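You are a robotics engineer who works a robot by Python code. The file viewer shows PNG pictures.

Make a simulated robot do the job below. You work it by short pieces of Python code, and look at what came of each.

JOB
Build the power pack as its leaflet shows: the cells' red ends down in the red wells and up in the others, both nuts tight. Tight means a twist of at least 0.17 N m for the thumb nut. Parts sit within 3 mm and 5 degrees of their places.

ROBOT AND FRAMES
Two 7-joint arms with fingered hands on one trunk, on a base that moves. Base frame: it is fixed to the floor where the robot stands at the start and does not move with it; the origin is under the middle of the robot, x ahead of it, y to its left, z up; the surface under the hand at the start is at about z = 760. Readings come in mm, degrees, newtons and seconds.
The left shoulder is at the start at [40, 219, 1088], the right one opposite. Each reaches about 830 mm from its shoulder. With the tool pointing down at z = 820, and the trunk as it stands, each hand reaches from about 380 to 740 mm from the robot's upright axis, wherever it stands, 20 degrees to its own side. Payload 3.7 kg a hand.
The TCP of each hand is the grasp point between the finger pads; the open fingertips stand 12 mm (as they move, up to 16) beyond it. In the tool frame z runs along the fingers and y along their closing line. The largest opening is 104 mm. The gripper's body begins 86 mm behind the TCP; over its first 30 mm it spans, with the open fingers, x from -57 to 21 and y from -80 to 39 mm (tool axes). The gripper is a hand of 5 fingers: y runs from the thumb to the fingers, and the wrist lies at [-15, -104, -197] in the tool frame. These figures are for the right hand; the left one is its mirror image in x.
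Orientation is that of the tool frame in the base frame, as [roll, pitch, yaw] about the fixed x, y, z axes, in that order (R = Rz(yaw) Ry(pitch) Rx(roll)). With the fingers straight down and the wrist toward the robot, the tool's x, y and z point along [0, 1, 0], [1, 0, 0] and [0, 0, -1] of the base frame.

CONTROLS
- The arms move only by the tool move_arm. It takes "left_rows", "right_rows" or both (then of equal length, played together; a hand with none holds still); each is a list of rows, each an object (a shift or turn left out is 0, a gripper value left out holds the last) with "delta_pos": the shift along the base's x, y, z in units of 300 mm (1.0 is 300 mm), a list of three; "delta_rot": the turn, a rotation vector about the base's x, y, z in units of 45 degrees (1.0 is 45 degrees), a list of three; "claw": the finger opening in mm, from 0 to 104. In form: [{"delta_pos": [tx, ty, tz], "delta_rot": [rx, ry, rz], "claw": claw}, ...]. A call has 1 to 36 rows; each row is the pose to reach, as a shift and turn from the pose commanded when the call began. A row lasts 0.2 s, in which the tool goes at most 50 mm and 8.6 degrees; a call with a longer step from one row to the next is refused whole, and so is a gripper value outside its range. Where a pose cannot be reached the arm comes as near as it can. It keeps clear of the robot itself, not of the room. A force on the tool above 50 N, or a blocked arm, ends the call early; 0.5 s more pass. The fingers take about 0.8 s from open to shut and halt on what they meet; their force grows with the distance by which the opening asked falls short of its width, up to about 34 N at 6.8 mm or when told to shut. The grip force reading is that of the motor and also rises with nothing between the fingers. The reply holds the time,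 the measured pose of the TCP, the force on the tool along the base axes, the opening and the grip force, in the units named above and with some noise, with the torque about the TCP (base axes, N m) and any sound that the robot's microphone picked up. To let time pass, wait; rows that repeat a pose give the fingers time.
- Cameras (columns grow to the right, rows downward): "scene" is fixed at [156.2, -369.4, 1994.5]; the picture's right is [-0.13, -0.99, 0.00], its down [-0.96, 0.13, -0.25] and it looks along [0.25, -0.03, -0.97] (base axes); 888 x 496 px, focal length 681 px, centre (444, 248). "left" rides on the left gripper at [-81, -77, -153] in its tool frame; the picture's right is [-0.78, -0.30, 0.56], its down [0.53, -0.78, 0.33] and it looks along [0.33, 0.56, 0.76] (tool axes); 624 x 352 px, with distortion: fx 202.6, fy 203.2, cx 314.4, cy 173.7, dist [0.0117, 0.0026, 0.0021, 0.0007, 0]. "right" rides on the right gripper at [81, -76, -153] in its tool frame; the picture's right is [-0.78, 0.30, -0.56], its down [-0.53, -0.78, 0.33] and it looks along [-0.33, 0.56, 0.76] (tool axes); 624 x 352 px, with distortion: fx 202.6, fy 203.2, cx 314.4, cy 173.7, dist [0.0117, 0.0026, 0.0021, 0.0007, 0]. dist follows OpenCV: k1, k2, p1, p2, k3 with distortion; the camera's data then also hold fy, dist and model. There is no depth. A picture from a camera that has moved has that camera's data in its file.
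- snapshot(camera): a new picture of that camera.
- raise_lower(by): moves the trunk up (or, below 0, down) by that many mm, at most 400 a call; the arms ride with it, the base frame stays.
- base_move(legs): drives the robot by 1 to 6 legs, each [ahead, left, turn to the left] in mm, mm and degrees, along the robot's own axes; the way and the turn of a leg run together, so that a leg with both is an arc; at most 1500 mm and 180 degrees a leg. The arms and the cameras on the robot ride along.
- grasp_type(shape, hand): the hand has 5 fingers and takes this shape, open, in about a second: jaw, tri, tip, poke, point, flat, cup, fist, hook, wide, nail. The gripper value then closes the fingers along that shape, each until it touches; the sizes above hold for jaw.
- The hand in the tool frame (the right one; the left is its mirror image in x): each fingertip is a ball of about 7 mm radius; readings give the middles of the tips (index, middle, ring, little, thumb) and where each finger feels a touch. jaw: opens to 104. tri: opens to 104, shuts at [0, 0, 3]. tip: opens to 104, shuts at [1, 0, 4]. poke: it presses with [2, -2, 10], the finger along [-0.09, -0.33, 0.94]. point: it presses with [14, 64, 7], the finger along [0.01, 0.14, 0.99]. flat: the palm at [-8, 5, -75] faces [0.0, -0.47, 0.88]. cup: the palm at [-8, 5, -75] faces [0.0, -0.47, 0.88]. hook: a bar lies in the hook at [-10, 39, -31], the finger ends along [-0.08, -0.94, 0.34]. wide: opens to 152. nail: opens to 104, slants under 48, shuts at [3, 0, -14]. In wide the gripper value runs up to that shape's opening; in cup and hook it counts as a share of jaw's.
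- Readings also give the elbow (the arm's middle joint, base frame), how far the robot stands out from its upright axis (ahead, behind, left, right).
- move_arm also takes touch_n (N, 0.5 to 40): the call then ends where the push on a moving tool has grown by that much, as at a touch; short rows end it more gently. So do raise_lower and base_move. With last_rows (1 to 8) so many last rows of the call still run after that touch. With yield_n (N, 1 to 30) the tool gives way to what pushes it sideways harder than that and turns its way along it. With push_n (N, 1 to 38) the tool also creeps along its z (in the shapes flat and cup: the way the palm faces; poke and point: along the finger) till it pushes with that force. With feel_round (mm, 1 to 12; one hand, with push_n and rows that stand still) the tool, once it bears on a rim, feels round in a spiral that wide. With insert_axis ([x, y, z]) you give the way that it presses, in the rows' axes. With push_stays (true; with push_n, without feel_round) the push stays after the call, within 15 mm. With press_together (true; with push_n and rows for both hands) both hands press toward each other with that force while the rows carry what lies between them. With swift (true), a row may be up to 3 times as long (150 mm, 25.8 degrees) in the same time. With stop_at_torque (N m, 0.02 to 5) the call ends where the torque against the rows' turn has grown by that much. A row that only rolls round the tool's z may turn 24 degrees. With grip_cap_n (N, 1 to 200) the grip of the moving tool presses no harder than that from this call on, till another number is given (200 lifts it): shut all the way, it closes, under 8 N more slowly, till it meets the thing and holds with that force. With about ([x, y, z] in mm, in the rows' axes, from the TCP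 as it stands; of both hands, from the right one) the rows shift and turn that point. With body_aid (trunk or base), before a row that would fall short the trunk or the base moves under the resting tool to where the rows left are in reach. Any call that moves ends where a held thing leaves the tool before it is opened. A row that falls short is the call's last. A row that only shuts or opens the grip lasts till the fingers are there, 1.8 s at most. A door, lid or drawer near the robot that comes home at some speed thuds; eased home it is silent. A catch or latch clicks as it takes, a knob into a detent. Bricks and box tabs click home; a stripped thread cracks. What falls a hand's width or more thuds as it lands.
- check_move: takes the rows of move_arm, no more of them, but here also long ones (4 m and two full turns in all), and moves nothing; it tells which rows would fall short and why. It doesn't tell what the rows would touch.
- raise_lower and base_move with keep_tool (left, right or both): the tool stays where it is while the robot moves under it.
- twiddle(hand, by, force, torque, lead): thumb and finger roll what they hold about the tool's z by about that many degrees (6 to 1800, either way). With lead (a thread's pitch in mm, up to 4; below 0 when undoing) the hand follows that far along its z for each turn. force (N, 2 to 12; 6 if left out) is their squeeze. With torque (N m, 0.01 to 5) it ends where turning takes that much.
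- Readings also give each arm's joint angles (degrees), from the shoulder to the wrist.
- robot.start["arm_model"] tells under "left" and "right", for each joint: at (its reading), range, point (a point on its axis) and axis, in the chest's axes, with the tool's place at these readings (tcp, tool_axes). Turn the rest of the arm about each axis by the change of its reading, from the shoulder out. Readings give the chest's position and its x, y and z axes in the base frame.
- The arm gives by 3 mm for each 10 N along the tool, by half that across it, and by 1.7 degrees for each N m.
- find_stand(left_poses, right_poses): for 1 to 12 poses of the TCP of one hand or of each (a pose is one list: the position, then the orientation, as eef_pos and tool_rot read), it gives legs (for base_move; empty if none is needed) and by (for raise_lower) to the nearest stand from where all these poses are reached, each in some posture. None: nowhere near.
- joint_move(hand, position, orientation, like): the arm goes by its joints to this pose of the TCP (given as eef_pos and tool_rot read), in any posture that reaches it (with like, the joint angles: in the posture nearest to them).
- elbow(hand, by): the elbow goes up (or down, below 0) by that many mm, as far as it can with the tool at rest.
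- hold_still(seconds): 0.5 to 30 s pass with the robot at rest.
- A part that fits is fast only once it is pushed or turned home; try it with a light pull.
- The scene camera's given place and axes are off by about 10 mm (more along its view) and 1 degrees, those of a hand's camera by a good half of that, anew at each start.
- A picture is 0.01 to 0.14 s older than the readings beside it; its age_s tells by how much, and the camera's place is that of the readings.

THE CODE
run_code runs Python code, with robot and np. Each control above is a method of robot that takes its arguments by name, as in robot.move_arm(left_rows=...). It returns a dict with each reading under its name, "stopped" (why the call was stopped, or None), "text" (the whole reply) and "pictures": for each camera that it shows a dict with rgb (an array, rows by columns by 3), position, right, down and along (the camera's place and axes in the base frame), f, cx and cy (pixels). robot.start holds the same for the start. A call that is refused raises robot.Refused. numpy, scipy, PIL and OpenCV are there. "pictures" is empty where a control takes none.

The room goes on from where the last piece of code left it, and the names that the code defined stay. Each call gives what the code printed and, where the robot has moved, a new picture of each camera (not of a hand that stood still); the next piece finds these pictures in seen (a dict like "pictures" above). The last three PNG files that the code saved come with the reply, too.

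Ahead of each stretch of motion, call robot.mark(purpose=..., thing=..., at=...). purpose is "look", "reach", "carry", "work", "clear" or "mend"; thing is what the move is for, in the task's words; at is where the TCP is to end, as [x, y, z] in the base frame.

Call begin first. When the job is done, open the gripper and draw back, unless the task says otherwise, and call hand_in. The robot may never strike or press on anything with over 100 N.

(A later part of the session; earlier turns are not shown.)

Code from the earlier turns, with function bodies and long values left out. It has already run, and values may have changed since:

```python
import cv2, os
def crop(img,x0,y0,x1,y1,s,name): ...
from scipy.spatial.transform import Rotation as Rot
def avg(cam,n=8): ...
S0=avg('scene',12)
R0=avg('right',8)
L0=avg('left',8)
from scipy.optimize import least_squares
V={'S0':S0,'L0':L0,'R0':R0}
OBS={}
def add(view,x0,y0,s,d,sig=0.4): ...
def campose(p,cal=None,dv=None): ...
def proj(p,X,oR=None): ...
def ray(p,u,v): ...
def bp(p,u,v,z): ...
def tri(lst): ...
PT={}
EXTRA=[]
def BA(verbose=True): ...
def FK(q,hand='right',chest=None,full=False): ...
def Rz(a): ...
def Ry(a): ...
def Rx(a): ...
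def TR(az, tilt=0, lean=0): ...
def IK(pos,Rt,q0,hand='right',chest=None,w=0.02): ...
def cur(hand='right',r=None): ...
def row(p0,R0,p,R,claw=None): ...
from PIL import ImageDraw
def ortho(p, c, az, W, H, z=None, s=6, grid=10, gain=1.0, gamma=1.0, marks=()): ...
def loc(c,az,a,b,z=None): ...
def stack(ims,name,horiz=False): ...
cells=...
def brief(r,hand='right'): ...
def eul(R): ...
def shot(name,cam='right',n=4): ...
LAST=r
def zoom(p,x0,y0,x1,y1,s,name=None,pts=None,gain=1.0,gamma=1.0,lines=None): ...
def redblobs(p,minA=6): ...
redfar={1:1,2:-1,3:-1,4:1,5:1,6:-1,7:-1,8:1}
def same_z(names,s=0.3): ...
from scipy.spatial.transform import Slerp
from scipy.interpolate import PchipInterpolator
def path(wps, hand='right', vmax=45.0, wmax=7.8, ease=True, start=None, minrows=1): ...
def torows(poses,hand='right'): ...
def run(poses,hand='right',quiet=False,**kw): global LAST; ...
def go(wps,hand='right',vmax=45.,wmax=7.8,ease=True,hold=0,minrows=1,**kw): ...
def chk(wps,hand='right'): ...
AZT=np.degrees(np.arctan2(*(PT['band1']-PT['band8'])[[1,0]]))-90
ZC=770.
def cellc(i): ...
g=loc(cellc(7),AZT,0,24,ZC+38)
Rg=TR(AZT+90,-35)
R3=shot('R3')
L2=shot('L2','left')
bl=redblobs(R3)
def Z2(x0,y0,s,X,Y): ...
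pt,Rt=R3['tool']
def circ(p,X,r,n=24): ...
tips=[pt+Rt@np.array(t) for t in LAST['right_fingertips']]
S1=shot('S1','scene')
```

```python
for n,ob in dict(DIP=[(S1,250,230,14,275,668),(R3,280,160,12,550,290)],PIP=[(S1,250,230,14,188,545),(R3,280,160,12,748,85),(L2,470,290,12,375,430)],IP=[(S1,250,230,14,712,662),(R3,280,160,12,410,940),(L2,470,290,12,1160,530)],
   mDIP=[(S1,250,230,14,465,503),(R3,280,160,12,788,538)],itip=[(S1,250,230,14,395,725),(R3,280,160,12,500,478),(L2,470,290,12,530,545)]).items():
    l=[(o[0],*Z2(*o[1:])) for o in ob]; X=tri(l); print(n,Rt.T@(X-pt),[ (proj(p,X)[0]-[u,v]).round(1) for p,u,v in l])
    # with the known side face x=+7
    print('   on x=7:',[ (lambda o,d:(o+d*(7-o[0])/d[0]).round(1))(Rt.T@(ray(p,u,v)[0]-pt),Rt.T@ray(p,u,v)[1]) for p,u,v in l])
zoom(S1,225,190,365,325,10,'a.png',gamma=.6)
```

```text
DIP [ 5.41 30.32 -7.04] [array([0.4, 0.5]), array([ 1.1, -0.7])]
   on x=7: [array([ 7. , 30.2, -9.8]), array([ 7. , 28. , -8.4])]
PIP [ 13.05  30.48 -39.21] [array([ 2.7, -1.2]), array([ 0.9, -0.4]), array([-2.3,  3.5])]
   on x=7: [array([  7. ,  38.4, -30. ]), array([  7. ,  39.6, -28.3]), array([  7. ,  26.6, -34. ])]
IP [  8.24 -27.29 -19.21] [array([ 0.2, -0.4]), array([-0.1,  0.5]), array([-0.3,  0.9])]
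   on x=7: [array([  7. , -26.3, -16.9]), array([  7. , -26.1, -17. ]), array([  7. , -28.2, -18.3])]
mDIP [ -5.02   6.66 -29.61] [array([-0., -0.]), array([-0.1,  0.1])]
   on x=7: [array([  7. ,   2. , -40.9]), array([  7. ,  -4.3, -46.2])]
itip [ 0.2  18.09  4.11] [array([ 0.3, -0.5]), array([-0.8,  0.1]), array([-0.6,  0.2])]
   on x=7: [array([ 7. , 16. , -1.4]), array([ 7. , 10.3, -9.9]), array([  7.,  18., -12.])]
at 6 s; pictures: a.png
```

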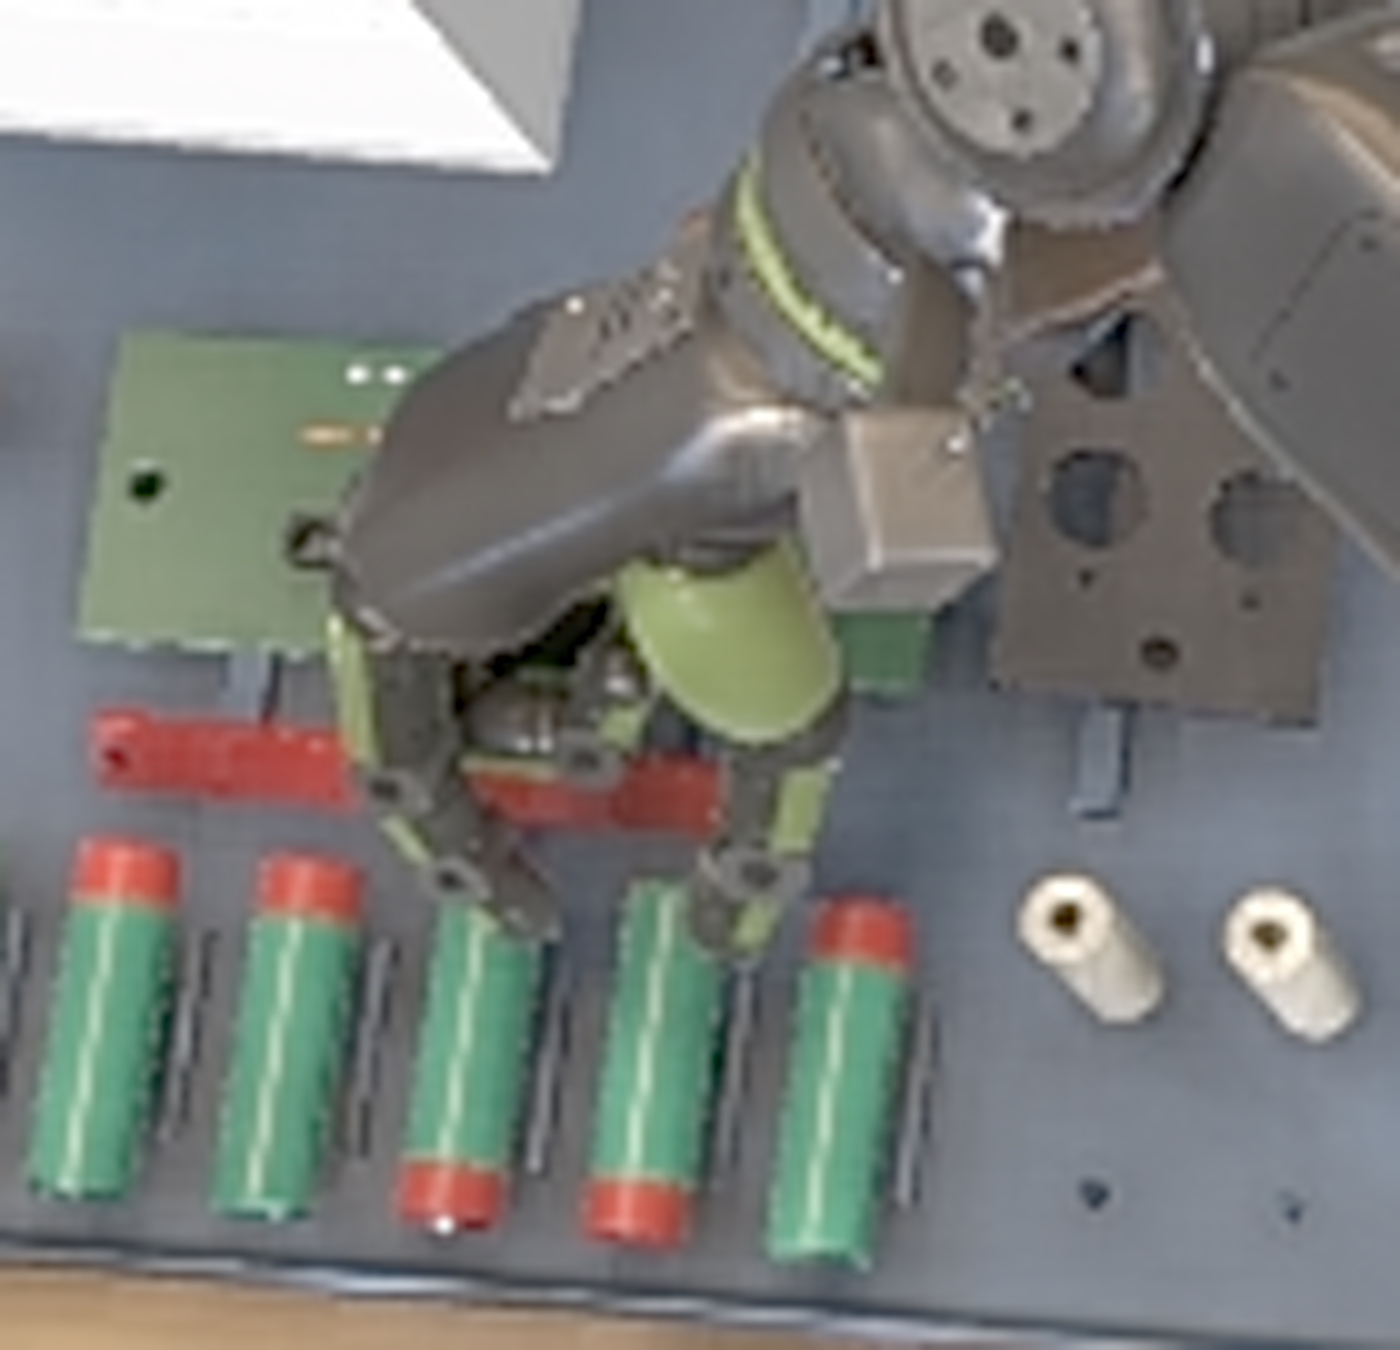

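```python
c0=loc(cellc(7),AZT,-17,0)
stack([ortho(p,c0,AZT,140,90,z=772,s=6,gamma=.8) for p in (R3,R0)],'a.png',True)
stack([ortho(p,c0,AZT,140,90,z=772,s=6,gamma=.8) for p in (S0,L0)],'b.png',True)
print(c0)
```

```text
[415.74 -68.24 770.  ]
at 6 s; pictures: a.png, b.png
```

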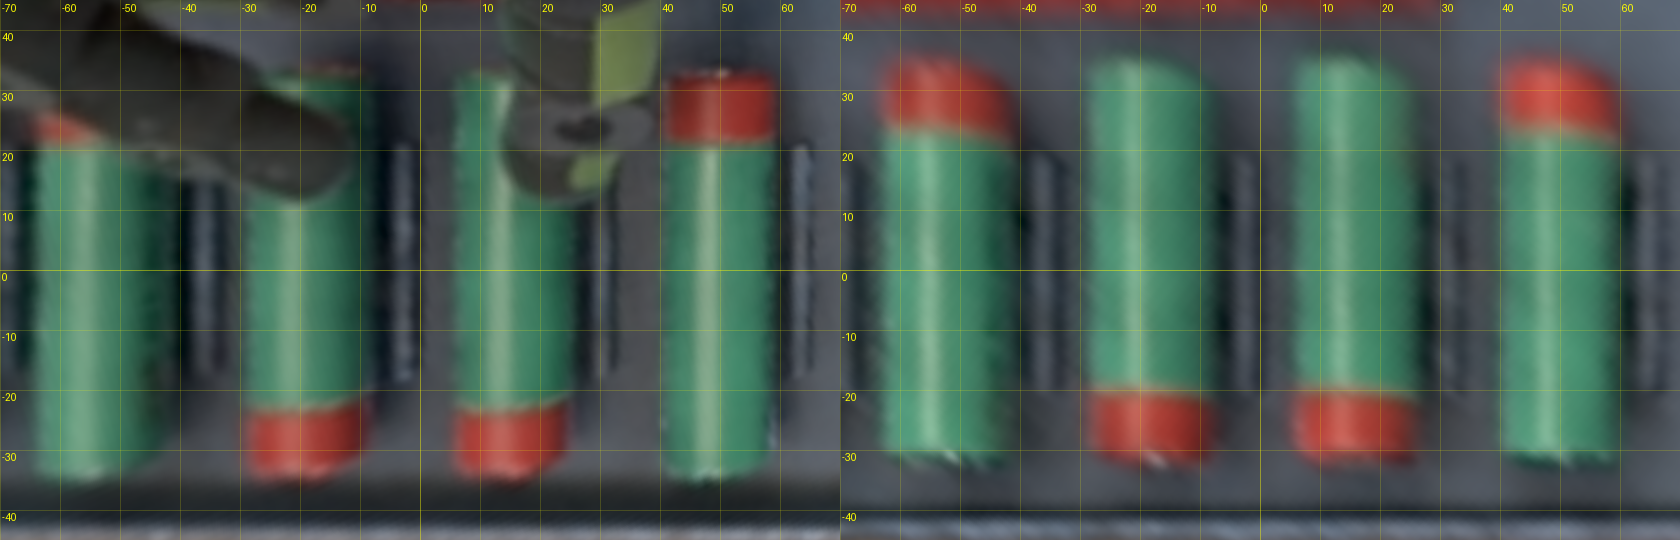

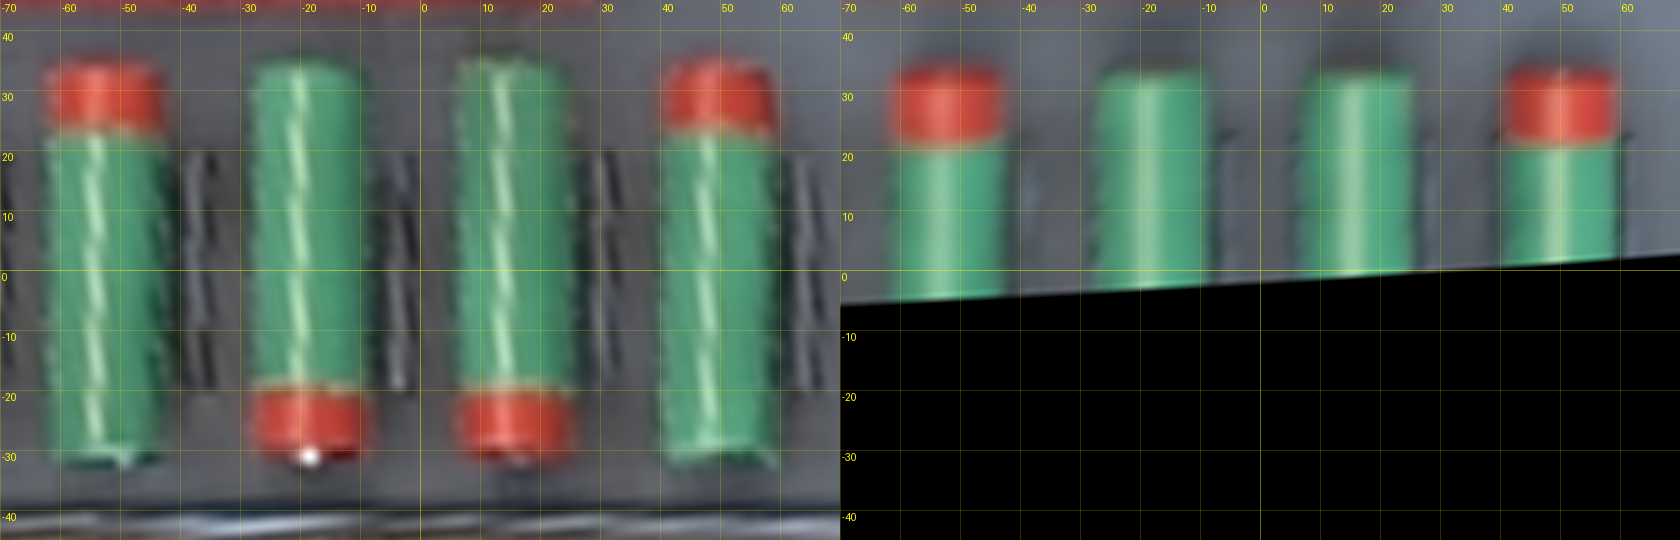

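```python
AZT=-12.6
CELL={i:loc(c0,-12.5,-18.6+34*(i-6),0.5,772) for i in range(1,9)}
Rg=TR(AZT+90,-35); TIPC=np.array([0.5,0.3,3.5])
def cellgrip(i,dz=0,da=0,b=25.5): return loc(CELL[i],AZT,da,b)+[0,0,dz]-Rg@TIPC
g=cellgrip(6,1.0,0.3)
robot.mark(purpose="reach",thing="cell 6",at=g.tolist())
r=go([(g+[0,0,17],Rg,20),(g,Rg,20)],vmax=5,ease=False,touch_n=3)
print(g)
R4=shot('R4'); zoom(R4,260,160,380,280,10,'a.png',gamma=.7)
S2=shot('S2','scene'); zoom(S2,235,240,315,320,14,'b.png',gamma=.7)
```

```text
t 9.4 stopped: stopped in row 12 (right hand): the force on the tool changed by as much as was asked; the commanded pose now lies on the row's line, as far along as the tool got | pos [448.0, -56.4, 778.2] rot [-179.9, -34.9, 167.6] F [-1.8, -2.6, 1.3] T [0.04, -0.01, 0.03] w 18.2 gf 0.0
  q [61.0, 26.5, -67.0, 68.0, 111.3, -80.0, -34.3] tips [0.0, 16.0, 3.7] [0.1, -18.0, 3.9] chest [2.5, -0.7, 1086.7]
  >> right_touch: [[-1.2, 23.7, 1.9], -, -, -, [-0.8, -11.0, 3.3]]
  >> right joints allow a turn about the tool's z of: [180.0, -40.0]
  >> stopped in row 12 (right hand): the force on the tool changed by as much as was asked; the commanded pose now lies on the row's line, as far along as the tool got
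[447.36 -56.87 775.58]
at 9 s; pictures: scene, right, a.png, b.png
```

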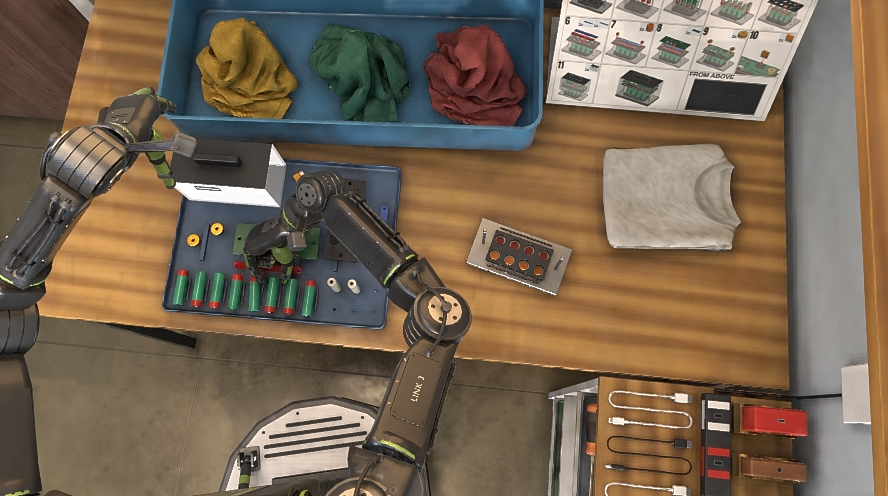

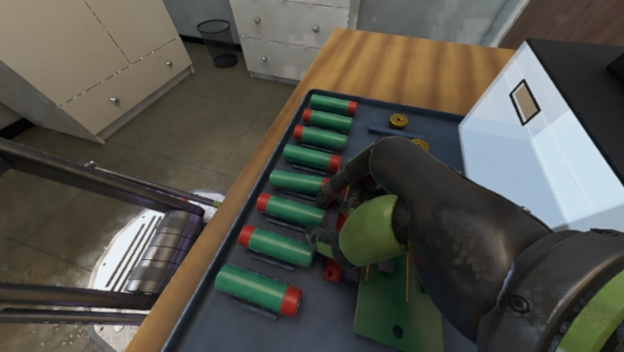

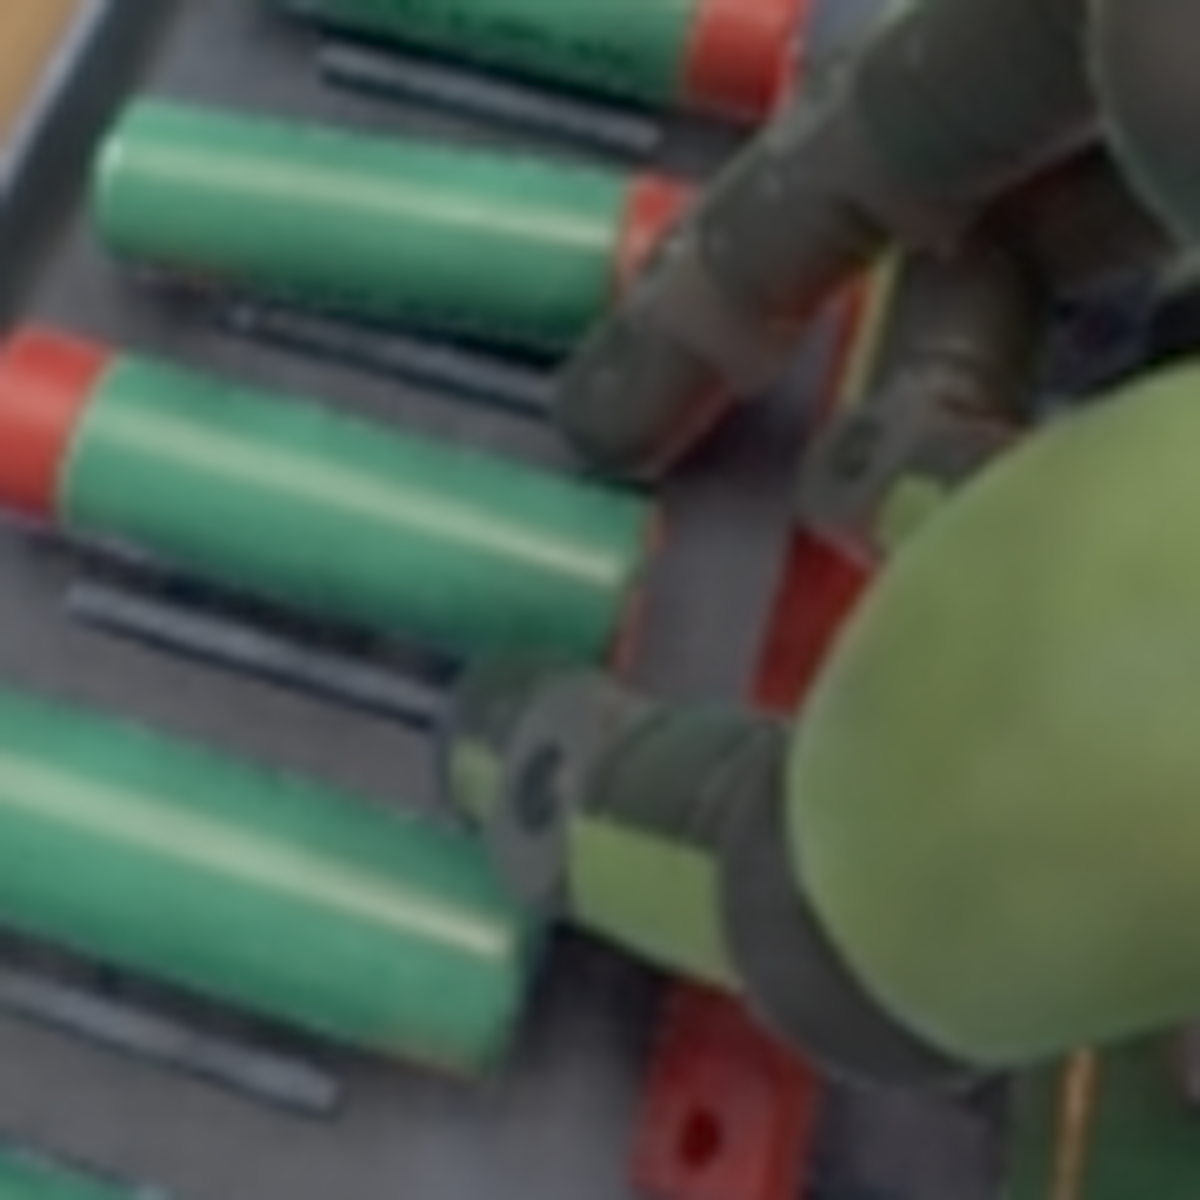

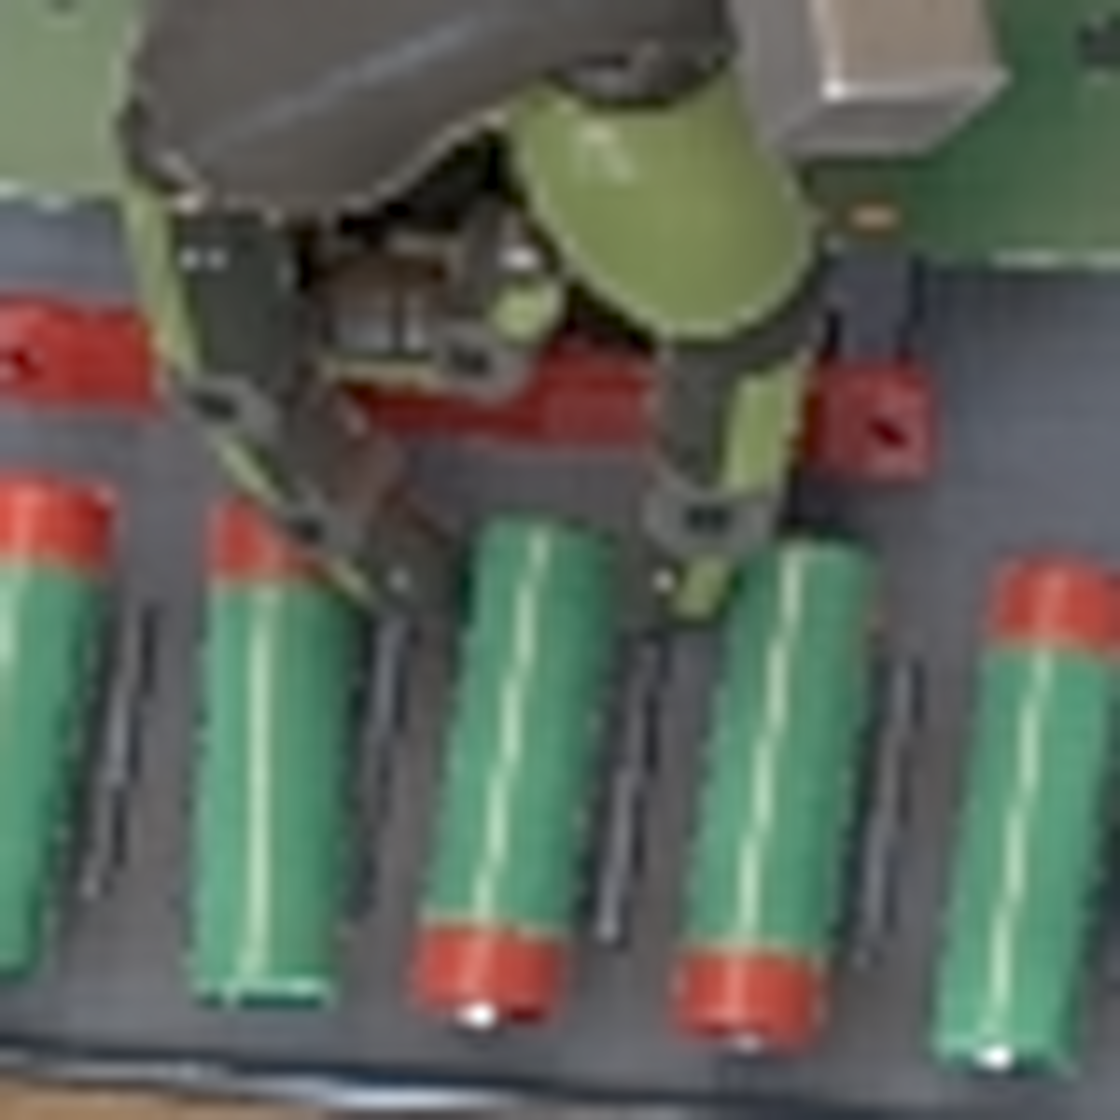

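```python
p,R=cur()
r=run([(p+[-0.2,-0.8,-0.5],R,0)],grip_cap_n=18)
robot.mark(purpose="carry",thing="cell 6",at=(p+[0,0,45]).tolist())
p,R=cur()
r=run([(p+[0,0,d],R,0) for d in (4,12,26,42,50)])
R5=shot('R5'); zoom(R5,230,160,380,280,9,'a.png',gamma=.7)
```

```text
t 10.7 stopped: None | pos [447.9, -56.7, 778.0] rot [-179.8, -34.9, 167.5] F [0.3, -0.4, 0.9] T [0.01, 0.01, -0.02] w 10.7 gf 17.9
  q [60.9, 26.6, -67.0, 68.0, 111.3, -80.0, -34.3] tips [1.0, 10.9, 5.3] [-0.4, -15.1, 2.3] chest [2.7, -0.3, 1086.7]
  >> right_touch: [[1.3, 6.7, 2.6], -, -, -, [-1.1, -10.7, 3.5]]
  >> right joints allow a turn about the tool's z of: [180.0, -40.0]
t 12.1 stopped: None | pos [447.5, -58.2, 828.4] rot [-179.8, -34.9, 167.5] F [-0.2, -0.1, -0.7] T [0.02, 0.01, 0.0] w 10.7 gf 17.8
  q [64.5, 28.3, -64.8, 72.7, 112.5, -82.7, -28.4] tips [1.6, 12.1, 4.3] [-0.3, -14.5, 3.7] chest [2.7, -0.4, 1086.7]
  >> right_touch: [[0.4, 8.6, 4.0], -, -, -, [0.1, -10.2, 2.4]]
  >> right joints allow a turn about the tool's z of: [130.0, -50.0]
at 12 s; pictures: scene, right, a.png
```

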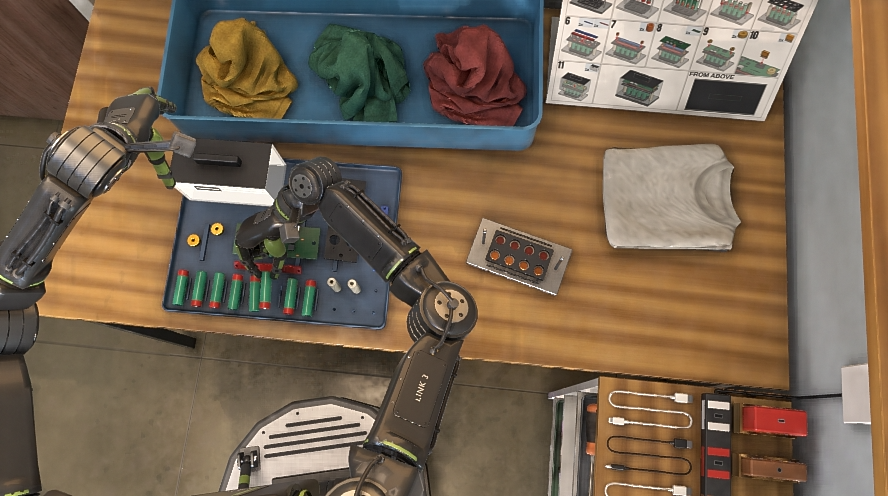

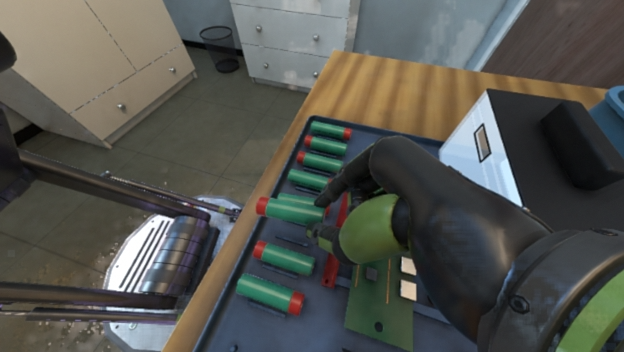

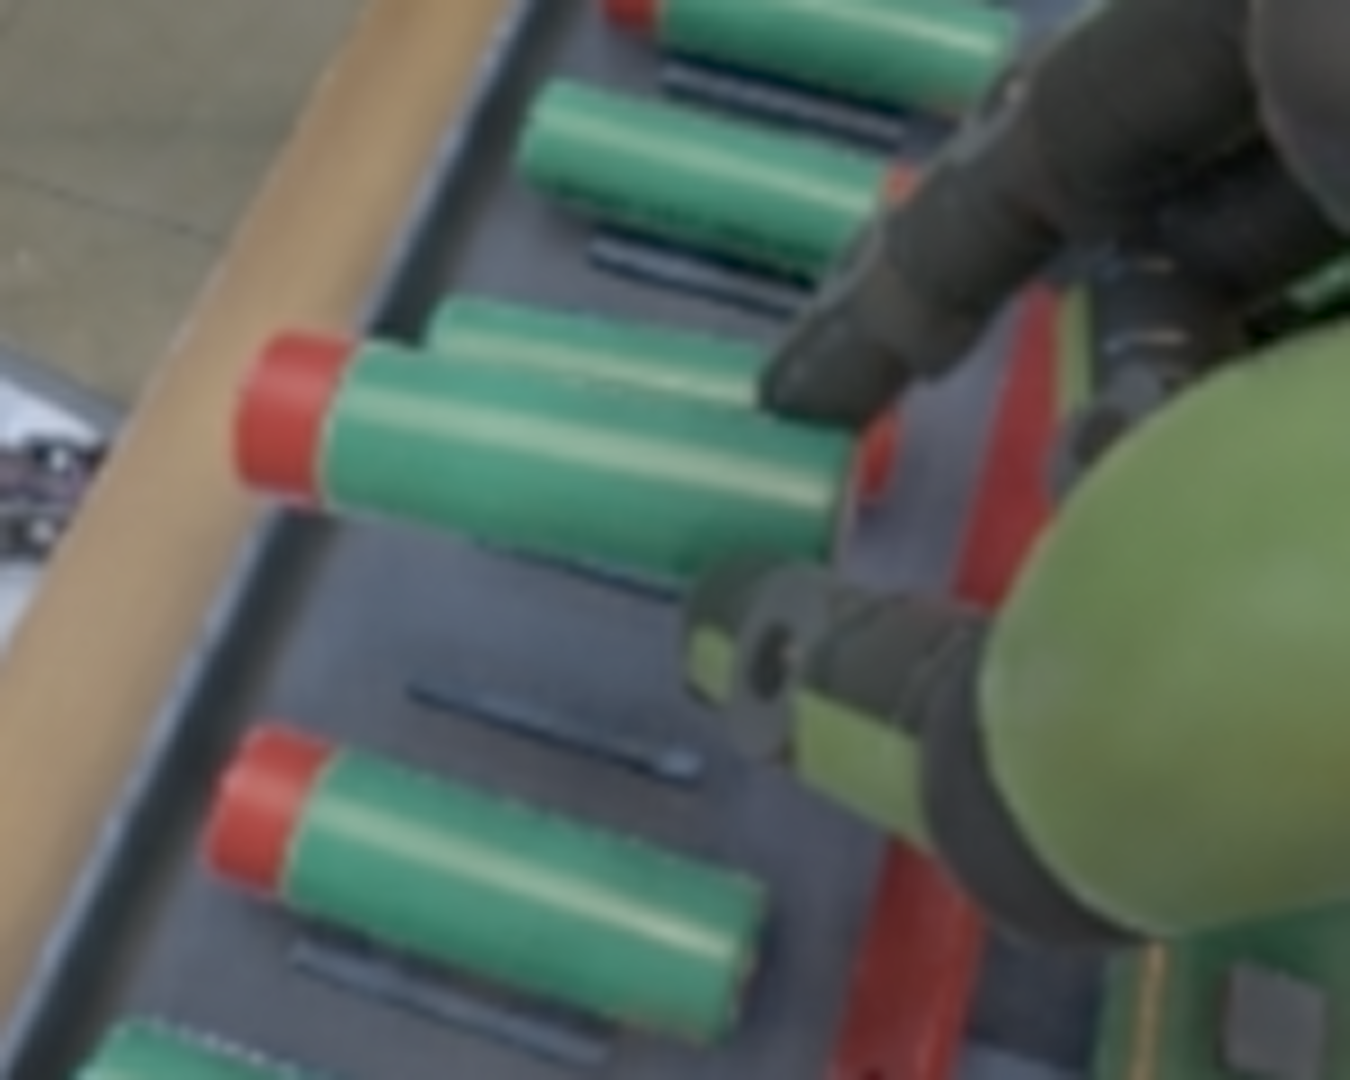

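```python
from scipy.ndimage import map_coordinates
def shots(tag,cams=('right','scene'),n=4):
    out=[]
    for c in cams:
        p=shot(c[0].upper()+tag,c,n); p['rt']=cur('right'); out.append(p)
    return out
def samp(p,uv):
    return np.stack([map_coordinates(p['f32'][...,k],[uv[...,1],uv[...,0]],order=1,mode='nearest') for k in range(3)],-1)
def chroma(c): 
    s=c.sum(-1)+20; return np.stack([(c[...,1]-c[...,0])/s,(c[...,1]-c[...,2])/s],-1)
def edge_search(p,uv,nrm,rng=2.5,feat=None):
    t=np.arange(-rng-1,rng+1.01,.25); Q=uv[:,None]+t[None,:,None]*nrm[:,None]
    tg=np.c_[-nrm[:,1],nrm[:,0]][:,None]
    c=(samp(p,Q)*2+samp(p,Q+.7*tg)+samp(p,Q-.7*tg))/4
    if feat is not None: c=feat(c)
    if c.ndim==2: g=np.maximum(c[:,:-4]-c[:,4:],0)   # signed: falls outward
    else: g=np.linalg.norm(c[:,4:]-c[:,:-4],axis=2)
    tt=t[2:-2]; g2=g*np.exp(-.5*(tt/(rng*1.2))**2); k=g2.argmax(1); off=np.zeros(len(k)); st=g[np.arange(len(k)),k]
    for i,j in enumerate(k):
        w=np.where(np.abs(tt-tt[j])<=1.01,np.maximum(g[i]-.5*g[i,j],0),0); off[i]=(w*tt).sum()/(w.sum()+1e-9)
    return off,st
def frame(d):
    d=d/np.linalg.norm(d); u=np.cross(d,[0,1,0.] if abs(d[1])<.9 else [1,0,0.]); u/=np.linalg.norm(u); return d,u,np.cross(d,u)
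def cyl_contour(p,A,d,L,r,s0=0,s1=None,n=12,rims=()):
    # A: centre of one end, d: axis. returns points, inner points (for the normal's sign), tangents
    o,_=campose(p); s1=L if s1 is None else s1
    w=o-A; w=w-(w@d)*d; D=np.linalg.norm(w); w/=D; v=np.cross(d,w); ca=r/D; sa=np.sqrt(1-ca*ca); X=[];I=[];T=[]
    for sg in (1,-1):
        for s in np.linspace(s0,s1,n): X.append(A+s*d+r*(ca*w+sg*sa*v)); I.append(A+s*d); T.append(d)
    for s,side,sg in rims:   # side +1: half facing the camera, -1: far half; sg: outward along the axis
        for t in np.radians(np.linspace(-55,55,6)):
            e=side*np.cos(t)*w+np.sin(t)*v; X.append(A+s*d+r*e); I.append(A+(s-sg*20)*d+r*e); T.append(np.cross(d,e))
    return np.array(X),np.array(I),np.array(T)
def fit_edges(model,x0,views,prior=None,iters=4,rng=2.5,minst=8,feat=None,sig=.35,verbose=True):
    # model(x,p)->(X,I,T)
    x=np.array(x0,float)
    for it in range(iters):
        M=[]
        for p in views:
            X,I,T=model(x,p)[:3]; uv=proj(p,X); tg=proj(p,X+.5*T)-uv; tg/=np.linalg.norm(tg,axis=1)[:,None]+1e-9; nr=np.c_[-tg[:,1],tg[:,0]]
            nr*=np.sign(((uv-proj(p,I))*nr).sum(1)+1e-9)[:,None]
            off,st=edge_search(p,uv,nr,max(rng*(1-it/iters),1.0),feat)
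            H,W=p['f32'].shape[:2]; ok=(st>minst)&(uv[:,0]>3)&(uv[:,0]<W-4)&(uv[:,1]>3)&(uv[:,1]<H-4)
            M.append((uv+off[:,None]*nr,nr,ok))
        def f(x):
            r=[((proj(p,model(x,p)[0])-m[0])*m[1]).sum(1)[m[2]]/sig for p,m in zip(views,M)]
            r=np.concatenate(r); r=np.sign(r)*np.sqrt(2*np.log1p(r*r/2))
            return np.r_[r,prior(x)] if prior else r
        s=least_squares(f,x,diff_step=None,x_scale=1.0); x=s.x
    sd=np.sqrt(np.diag(np.linalg.pinv(s.jac.T@s.jac)))
    if verbose: print('fit',x,'+-',sd,'n',[int(m[2].sum()) for m in M],'rms',round(float(np.sqrt(np.mean(s.fun**2))*sig),2))
    for p,m in zip(views,M): p['_m']=m; p['_X']=model(x,p)[0]
    return x
def showfit(views,name,s=10,pad=12,gamma=.75):
    ims=[]
    for p in views:
        uv=proj(p,p['_X']); H,W=p['f32'].shape[:2]
        x0,y0=np.maximum(uv.min(0)-pad,0).astype(int); x1,y1=np.minimum(uv.max(0)+pad,[W,H]).astype(int)
        k=max(2,min(s,int(1700/len(views)/(x1-x0)),int(1100/(y1-y0))))
        im=zoom(p,x0,y0,x1,y1,k,gamma=gamma); d=ImageDraw.Draw(im)
        for a,b,ok in zip(uv,p['_m'][0],p['_m'][2]):
            X,Y=(a-[x0,y0]+.5)*k-.5; d.ellipse([X-2,Y-2,X+2,Y+2],fill=(255,0,255))
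            if ok: X,Y=(b-[x0,y0]+.5)*k-.5; d.ellipse([X-1.5,Y-1.5,X+1.5,Y+1.5],fill=(0,255,255))
        ims.append(im)
    stack(ims,name,True)
CR,CL=9.1,65.
D0=np.array([np.cos(np.radians(35)),0,np.sin(np.radians(35))]); N0=np.array([-D0[2],0,D0[0]]); Y0=np.array([0,1.,0])
def cell_inhand(x):
    # x: offsets at the grip (y, n), slopes (deg: y, n), length from grip to the free end -> free end, axis (free end to grip)
    G=TIPC*[1,0,1]+x[0]*Y0+x[1]*N0; d=D0+np.tan(np.radians(x[2]))*Y0+np.tan(np.radians(x[3]))*N0; d/=np.linalg.norm(d)
    return G+x[4]*d,-d
def cellmodel(redend):
    def m(x,p):
        E,d=cell_inhand(x); pt,Rt=p['rt']; E=pt+Rt@E; d=Rt@d
        o,_=campose(p); side=1 if (o-E)@d>0 else -1
        rims=[(0,side,-1)]+([(11,1,-1)] if redend and False else [])
        return cyl_contour(p,E,d,CL,CR,2,46,12,rims)
    return m
v5=shots('5',('right','scene','left'))
cprior=lambda x:(x-[-1.2,0,0,0,58])/[.8,1.5,4,4,3]
xc=fit_edges(cellmodel(True),[-1.2,0,3,0,58],v5,cprior,iters=5,rng=3); showfit(v5,'a.png')
```

```text
fit [-0.03  0.16 -1.89  6.85 57.02] +- [0.29 0.81 0.62 1.57 0.39] n [30, 30, 2] rms 0.34
at 12 s; pictures: a.png
```

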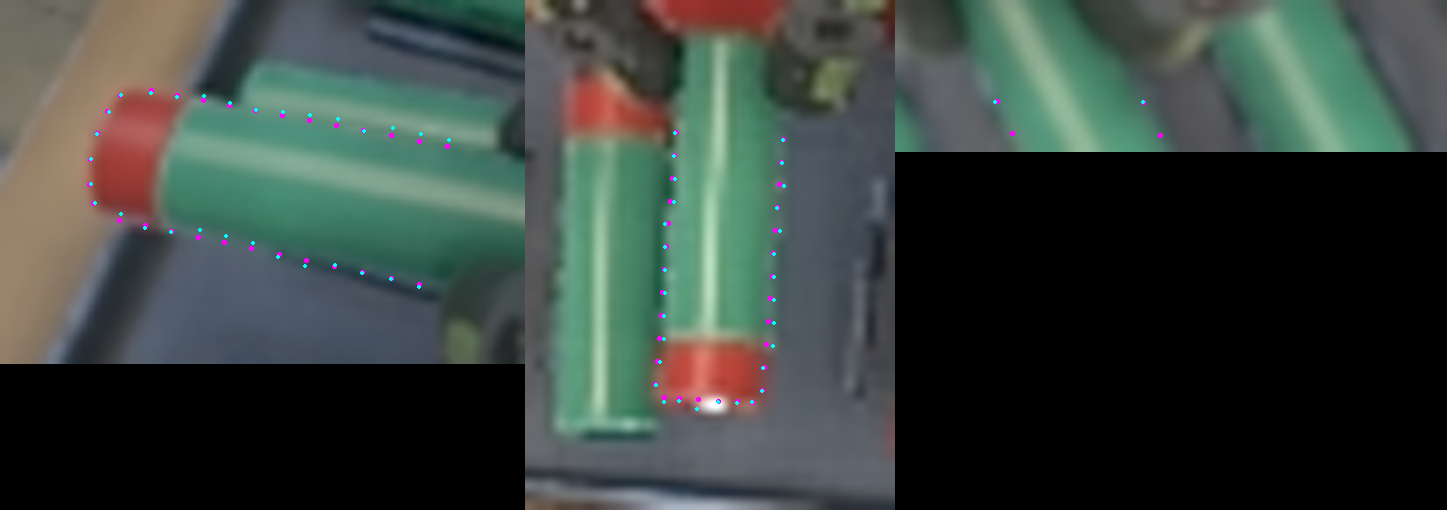

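```python
# base frame from the scene picture
cs=[bp(S0,*Z2(455,205,10,*q),767) for q in [(280,130),(1172,441),(1016,899),(108,572)]]
BC=np.mean(cs,0); e=(cs[0]-cs[1]+cs[3]-cs[2]); AZB=np.degrees(np.arctan2(e[1],e[0]))-90; print(BC,AZB,np.linalg.norm(cs[0]-cs[1]),np.linalg.norm(cs[1]-cs[2]))
WELL={('F%d'%(i+1)):(a,15) for i,a in enumerate((-42,-14,14,42))}; WELL.update({('N%d'%(i+1)):(a,-15) for i,a in enumerate((-42,-14,14,42))})
def chain(l):
    o=[]
    for (a,ra),(b,rb) in zip(l[:-1],l[1:]):
        n=int(np.linalg.norm(np.subtract(a,b))/3)+1
        for t in np.linspace(0,1,n+1): o.append(np.r_[np.array(a)*(1-t)+np.array(b)*t,ra*(1-t)+rb*t])
    return o
def handballs(w=18):
    h=(w-18)/2
    H=chain([((.5,15.5+h,4),6.5),((0,27.5+h*.85,-8.5),7),((0,38+h*.4,-29),8.5),((5,33,-72),11)])
    H+=chain([((0,-17.5-h,3),8.5),((0,-25.5-h*.7,-17),10),((0,-34-h*.35,-47),14),((0,-32,-65),20),((0,-28,-95),18)])
    H+=chain([((-10,-4,-42),7),((-10,7,-29),7.5),((-11,31,-30),8.5),((-13,33,-75),10)])
    H+=chain([((-25,-7,-49),7),((-26,4,-37),7.5),((-28,27,-36),8.5),((-30,30,-80),10)])
    H+=chain([((-38,-10,-56),7),((-40,0,-46),7),((-44,20,-48),8),((-46,22,-86),10)])
    for x in (3,-18,-38): H+=chain([((x,22,-88),19),((x,-35,-135),22)])
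    H+=chain([((-15,-50,-150),42),((-15,-104,-197),48)])+chain([((81,-76,-153),26),((20,-100,-190),14)])
    return np.array(H)
def clear_cyl(Hw,c,r,top):
    dr=np.maximum(np.linalg.norm(Hw[:,:2]-c[:2],axis=1)-r,0); dz=np.maximum(Hw[:,2]-top,0)
    return (np.hypot(dr,dz)-Hw[:,3]).min()
def world(H,p,R): return np.c_[H[:,:3]@R.T+p,H[:,3]]
H24=handballs(23)
def wellclear(w,az,tilt,placed,ztop=832,depth=8):
    R=TR(az,tilt); p=loc(BC,AZB,*WELL[w],ztop-depth)-R@TIPC; Hw=world(H24,p,R)
    cs=min(clear_cyl(Hw,loc(BC,AZB,a,0),3,858) for a in (-71,71))
    cc=min([clear_cyl(Hw,loc(BC,AZB,*WELL[k]),9.1,ztop) for k in placed]+[99])
    return cs,cc
order=['F1','F2','F3','F4','N1','N2','N3','N4']
azs=list(range(-30,125,10)); print('az ',azs)
for order in (['F1','F2','F3','F4','N1','N2','N3','N4'],['F4','F3','F2','F1','N4','N3','N2','N1']):
  for k,w in enumerate(order):
    print(w,' '.join('%3d/%2d'%wellclear(w,az,48,order[:k]) for az in azs))
```

```text
[ 433.11 -507.71  767.  ] -28.089473959193477 174.30731866508685 91.29514708911614
az  [-30, -20, -10, 0, 10, 20, 30, 40, 50, 60, 70, 80, 90, 100, 110, 120]
F1   0/99   0/99  -2/99  -1/99   0/99   2/99   0/99  -3/99  -7/99  -8/99  -7/99  -5/99   0/99   3/99   7/99   9/99
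F2  -1/11   6/14  12/10   8/ 6   0/ 1  -6/-3  -7/-6  -1/-6   2/-6   7/-6  14/-6  20/-3  14/ 0   8/ 1   6/ 4   7/ 7
F3  12/11  14/14  10/10   8/ 6   9/ 1  12/-3  18/-6  24/-6  20/-6  14/-6   6/-6  -1/-3  -9/ 0 -11/ 1  -7/ 4  -2/ 7
F4  18/11  15/14  11/10   8/ 6   5/ 1   2/-3   0/-6  -2/-6  -6/-6 -10/-6 -10/-6  -7/-3  -2/ 0   0/ 1  -1/ 4  -1/ 7
N1   1/-6  -1/-5  -5/-1  -8/ 0  -7/ 3  -7/ 6  -3/ 9   1/12   5/15   8/14  11/10  13/ 7  17/ 5  20/ 3  23/ 0  26/-3
N2   9/-6   1/-5  -5/-5  -7/-5  -2/-3   2/-3   7/-6  14/-6  20/-6  25/-6  30/-6  34/-3  31/ 0  23/ 1  14/ 0   8/-3
N3  10/-6   8/-5   9/-5  12/-5  18/-3  25/-3  30/-6  32/-6  30/-6  28/-6  24/-6  19/-3  13/ 0   6/ 1  -2/ 0  -9/-3
N4  18/-6  21/-5  24/-5  26/-5  23/-3  20/-3  16/-6  13/-6   9/-6   6/-6   3/-6   1/-3  -1/ 0  -4/ 1  -8/ 2 -10/ 0
F4  18/99  15/99  11/99   8/99   5/99   2/99   0/99  -2/99  -6/99 -10/99 -10/99  -7/99  -2/99   0/99  -1/99  -1/99
F3  12/16  14/14  10/11   8/ 8   9/ 4  12/ 1  18/-2  24/-5  20/-8  14/-9   6/-9  -1/-9  -9/-9 -11/-8  -7/-5  -2/-1
F2  -1/16   6/14  12/11   8/ 8   0/ 4  -6/ 1  -7/-2  -1/-5   2/-8   7/-9  14/-9  20/-9  14/-9   8/-8   6/-5   7/-1
F1   0/16   0/14  -2/11  -1/ 8   0/ 4   2/ 1   0/-2  -3/-5  -7/-8  -8/-9  -7/-9  -5/-9   0/-9   3/-8   7/-5   9/-1
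N4  18/-6  21/-5  24/-5  26/-5  23/-3  20/ 0  16/ 5  13/ 9   9/12   6/15   3/16   1/12  -1/ 9  -4/ 6  -8/ 2 -10/ 0
N3  10/-6   8/-5   9/-5  12/-5  18/-3  25/ 0  30/-2  32/-5  30/-8  28/-9  24/-9  19/-9  13/-9   6/-8  -2/-5  -9/-3
N2   9/-6   1/-5  -5/-5  -7/-5  -2/-3   2/ 0   7/-2  14/-5  20/-8  25/-9  30/-9  34/-9  31/-9  23/-8  14/-5   8/-3
N1   1/-6  -1/-5  -5/-1  -8/ 0  -7/ 3  -7/ 1  -3/-2   1/-5   5/-8   8/-9  11/-9  13/-9  17/-9  20/-8  23/-5  26/-3
at 12 s; pictures: none, as the robot has not moved
```

```python
import itertools
H24=handballs(20.5)
azs=list(range(-30,116,5))
def best_orders(tilt,depth):
    st={};cl={}
    for w in WELL:
        for az in azs:
            R=TR(az,tilt); p=loc(BC,AZB,*WELL[w],832-depth)-R@TIPC; Hw=world(H24,p,R)
            st[w,az]=min(clear_cyl(Hw,loc(BC,AZB,a,0),3,858) for a in (-71,71))
            for k in WELL:
                if k!=w: cl[w,az,k]=clear_cyl(Hw,loc(BC,AZB,*WELL[k]),9.1,832)
    for rowk,pre in (('F',[]),('N',['F1','F2','F3','F4'])):
        res=[]
        for o in itertools.permutations([rowk+str(i) for i in range(1,5)]):
            l=[]
            for k,w in enumerate(o):
                sc=[(min([st[w,az]-1]+[cl[w,az,j] for j in pre+list(o[:k])]),az) for az in azs]; l.append(max(sc))
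            res.append((min(a for a,b in l),sum(min(a,8) for a,b in l),o,[(round(a,1),b) for a,b in l]))
        for x in sorted(res,reverse=True)[:4]: print(tilt,depth,x[2],[(float(a),b) for a,b in x[3]])
best_orders(48,7); best_orders(48,4); best_orders(35,7)
```

```text
48 7 ('F4', 'F1', 'F3', 'F2') [(17.4, -30), (8.3, 115), (15.4, -25), (10.6, -15)]
48 7 ('F4', 'F1', 'F2', 'F3') [(17.4, -30), (8.3, 115), (10.6, -15), (14.0, -20)]
48 7 ('F1', 'F4', 'F3', 'F2') [(8.3, 115), (17.4, -30), (15.4, -25), (10.6, -15)]
48 7 ('F1', 'F4', 'F2', 'F3') [(8.3, 115), (17.4, -30), (10.6, -15), (14.0, -20)]
48 7 ('N1', 'N2', 'N3', 'N4') [(10.7, 70), (2.4, 105), (2.2, 100), (-1.1, 15)]
48 7 ('N4', 'N3', 'N1', 'N2') [(10.7, 45), (1.2, 20), (10.7, 70), (-1.1, 15)]
48 7 ('N4', 'N1', 'N3', 'N2') [(10.7, 45), (10.7, 70), (1.2, 20), (-1.1, 15)]
48 7 ('N1', 'N4', 'N3', 'N2') [(10.7, 70), (10.7, 45), (1.2, 20), (-1.1, 15)]
48 4 ('F4', 'F3', 'F1', 'F2') [(17.4, -30), (15.4, -25), (8.3, 115), (12.0, -15)]
48 4 ('F4', 'F1', 'F3', 'F2') [(17.4, -30), (8.3, 115), (15.4, -25), (12.0, -15)]
48 4 ('F4', 'F1', 'F2', 'F3') [(17.4, -30), (8.3, 115), (12.0, -15), (14.0, -20)]
48 4 ('F3', 'F4', 'F1', 'F2') [(24.5, 40), (14.1, -20), (8.3, 115), (12.0, -15)]
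48 4 ('N1', 'N2', 'N3', 'N4') [(10.7, 70), (2.8, 105), (2.2, 100), (-0.2, 15)]
48 4 ('N4', 'N1', 'N2', 'N3') [(10.7, 45), (10.7, 70), (2.8, 105), (-0.2, 15)]
48 4 ('N1', 'N4', 'N2', 'N3') [(10.7, 70), (10.7, 45), (2.8, 105), (-0.2, 15)]
48 4 ('N1', 'N2', 'N4', 'N3') [(10.7, 70), (2.8, 105), (9.1, 50), (-0.2, 15)]
35 7 ('F4', 'F3', 'F1', 'F2') [(17.3, -30), (16.1, -30), (8.8, 20), (13.9, -20)]
35 7 ('F4', 'F1', 'F3', 'F2') [(17.3, -30), (8.8, 20), (16.1, -30), (13.9, -20)]
35 7 ('F4', 'F1', 'F2', 'F3') [(17.3, -30), (8.8, 20), (14.8, -20), (14.6, -25)]
35 7 ('F3', 'F4', 'F1', 'F2') [(34.2, -20), (14.6, -25), (8.8, 20), (13.9, -20)]
35 7 ('N4', 'N3', 'N1', 'N2') [(10.6, 45), (0.7, 20), (10.7, 70), (-0.7, 115)]
35 7 ('N4', 'N1', 'N3', 'N2') [(10.6, 45), (10.7, 70), (0.7, 20), (-0.7, 115)]
35 7 ('N1', 'N4', 'N3', 'N2') [(10.7, 70), (10.6, 45), (0.7, 20), (-0.7, 115)]
35 7 ('N4', 'N3', 'N2', 'N1') [(10.6, 45), (0.7, 20), (0.7, 20), (-0.7, 115)]
at 12 s; pictures: none, as the robot has not moved
```

```python
def rot_between(a,b):
    a=a/np.linalg.norm(a);b=b/np.linalg.norm(b); v=np.cross(a,b); s=np.linalg.norm(v)
    return Rot.from_rotvec(v/(s+1e-12)*np.arctan2(s,a@b)).as_matrix()
UP=np.array([0,0,1.])
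def place_pose(E,d,target,az,tilt0=50):
    R=TR(az,tilt0); R=rot_between(R@d,UP)@R; return np.array(target)-R@E,R
ENV={'tubeA':('c',PT['tubeA'],8,820),'tubeB':('c',PT['tubeB'],8,820),'studL':('c',loc(BC,AZB,-71,0),3,858),'studR':('c',loc(BC,AZB,71,0),3,858),
 'cover':('b',(PT['cvTNR']+PT['cvTFL'])/2,-12.5,88,44,868),'handle':('b',(PT['cvTNR']+PT['cvTFL'])/2,-12.5,42,8,893),'holder':('b',BC,AZB,57,31,778),
 'tray':('b',np.array([530,-70,0.]),-12.5,215,150,780),'bin':('b',np.array([830,-250,0.]),-12.5,350,140,880),'table':('b',np.array([600,-450,0.]),-12.5,650,310,762)}
def envclear(Hw,skip=()):
    out={}
    for n,e in ENV.items():
        if n in skip: continue
        if e[0]=='c': out[n]=clear_cyl(Hw,*e[1:])
        else:
            q=(Hw[:,:3]-e[1])@Rz(e[2]); d=np.c_[np.maximum(np.abs(q[:,1])-e[3],0),np.maximum(np.abs(q[:,0])-e[4],0),np.maximum(Hw[:,2]-e[5],0)]
            out[n]=(np.linalg.norm(d,axis=1)-Hw[:,3]).min()
    return out
def sweep(wps,held=None,w=20,skip=(),thr=25,**kw):
    H=handballs(w); H=H if held is None else np.vstack([H,held]); best={}
    ps=path(wps,vmax=8,wmax=2,ease=False,**kw)
    for k,(p,R,c) in enumerate(ps):
        for n,v in envclear(world(H,p,R),skip).items():
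            if v<best.get(n,(thr,))[0]: best[n]=(round(float(v),1),round((k+1)/len(ps),2))
    print('clear',best,'rows',len(path(wps,**kw)))
def heldcell(x):
    E,d=cell_inhand(x); return np.array(chain([(E+d*7,9.5),(E+d*58,9.5)]))
E,d=cell_inhand(xc)
pp,Rp=place_pose(E,d,loc(BC,AZB,*WELL['F4'],797),-10); print(pp,eul(Rp))
p,R=cur(); sl=Slerp([0,1],Rot.from_matrix([R,Rp]))
wps=[(np.array([440,-190,915]),sl(.3).as_matrix()),(pp+[-12,45,70],sl(.88).as_matrix()),(pp,Rp)]
sweep(wps,heldcell(xc)); t=chk(wps)
```

```text
[ 426.93 -549.42  856.74] [177.19154168089867, 48.1113196422815, 77.87817015768137]
clear {'studR': (12.1, 1.0), 'holder': (16.5, 1.0)} rows 17
every row is in reach
at 12 s; pictures: scene
```

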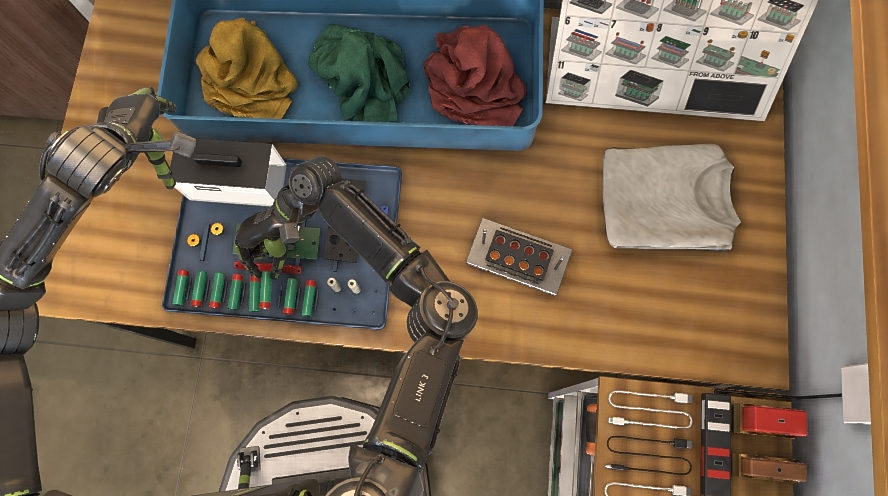

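```python
robot.mark(purpose="carry",thing="cell 6 to a red well",at=pp.tolist())
r=go(wps)
v6=shots('6'); R6,S6=v6
zoom(R6,200,140,440,340,7,'a.png',PT,gamma=.7); zoom(S6,450,190,590,310,10,'b.png',gamma=.7)
```

```text
t 16.1 stopped: None | pos [426.4, -548.7, 855.8] rot [177.3, 48.2, 78.4] F [-0.1, -0.4, -0.7] T [0.0, -0.03, -0.03] w 10.3 gf 18.4
  q [59.1, 83.3, -75.1, 115.6, 19.5, -80.7, 39.1] tips [1.2, 10.9, 3.8] [-0.3, -14.5, 3.7] chest [3.1, -1.7, 1087.4]
  >> right_touch: [[1.0, 8.2, 4.3], -, -, -, [-0.5, -9.5, 3.6]]
  >> right joints allow a turn about the tool's z of: [50.0, -210.0]
at 16 s; pictures: scene, right, a.png, b.png
```

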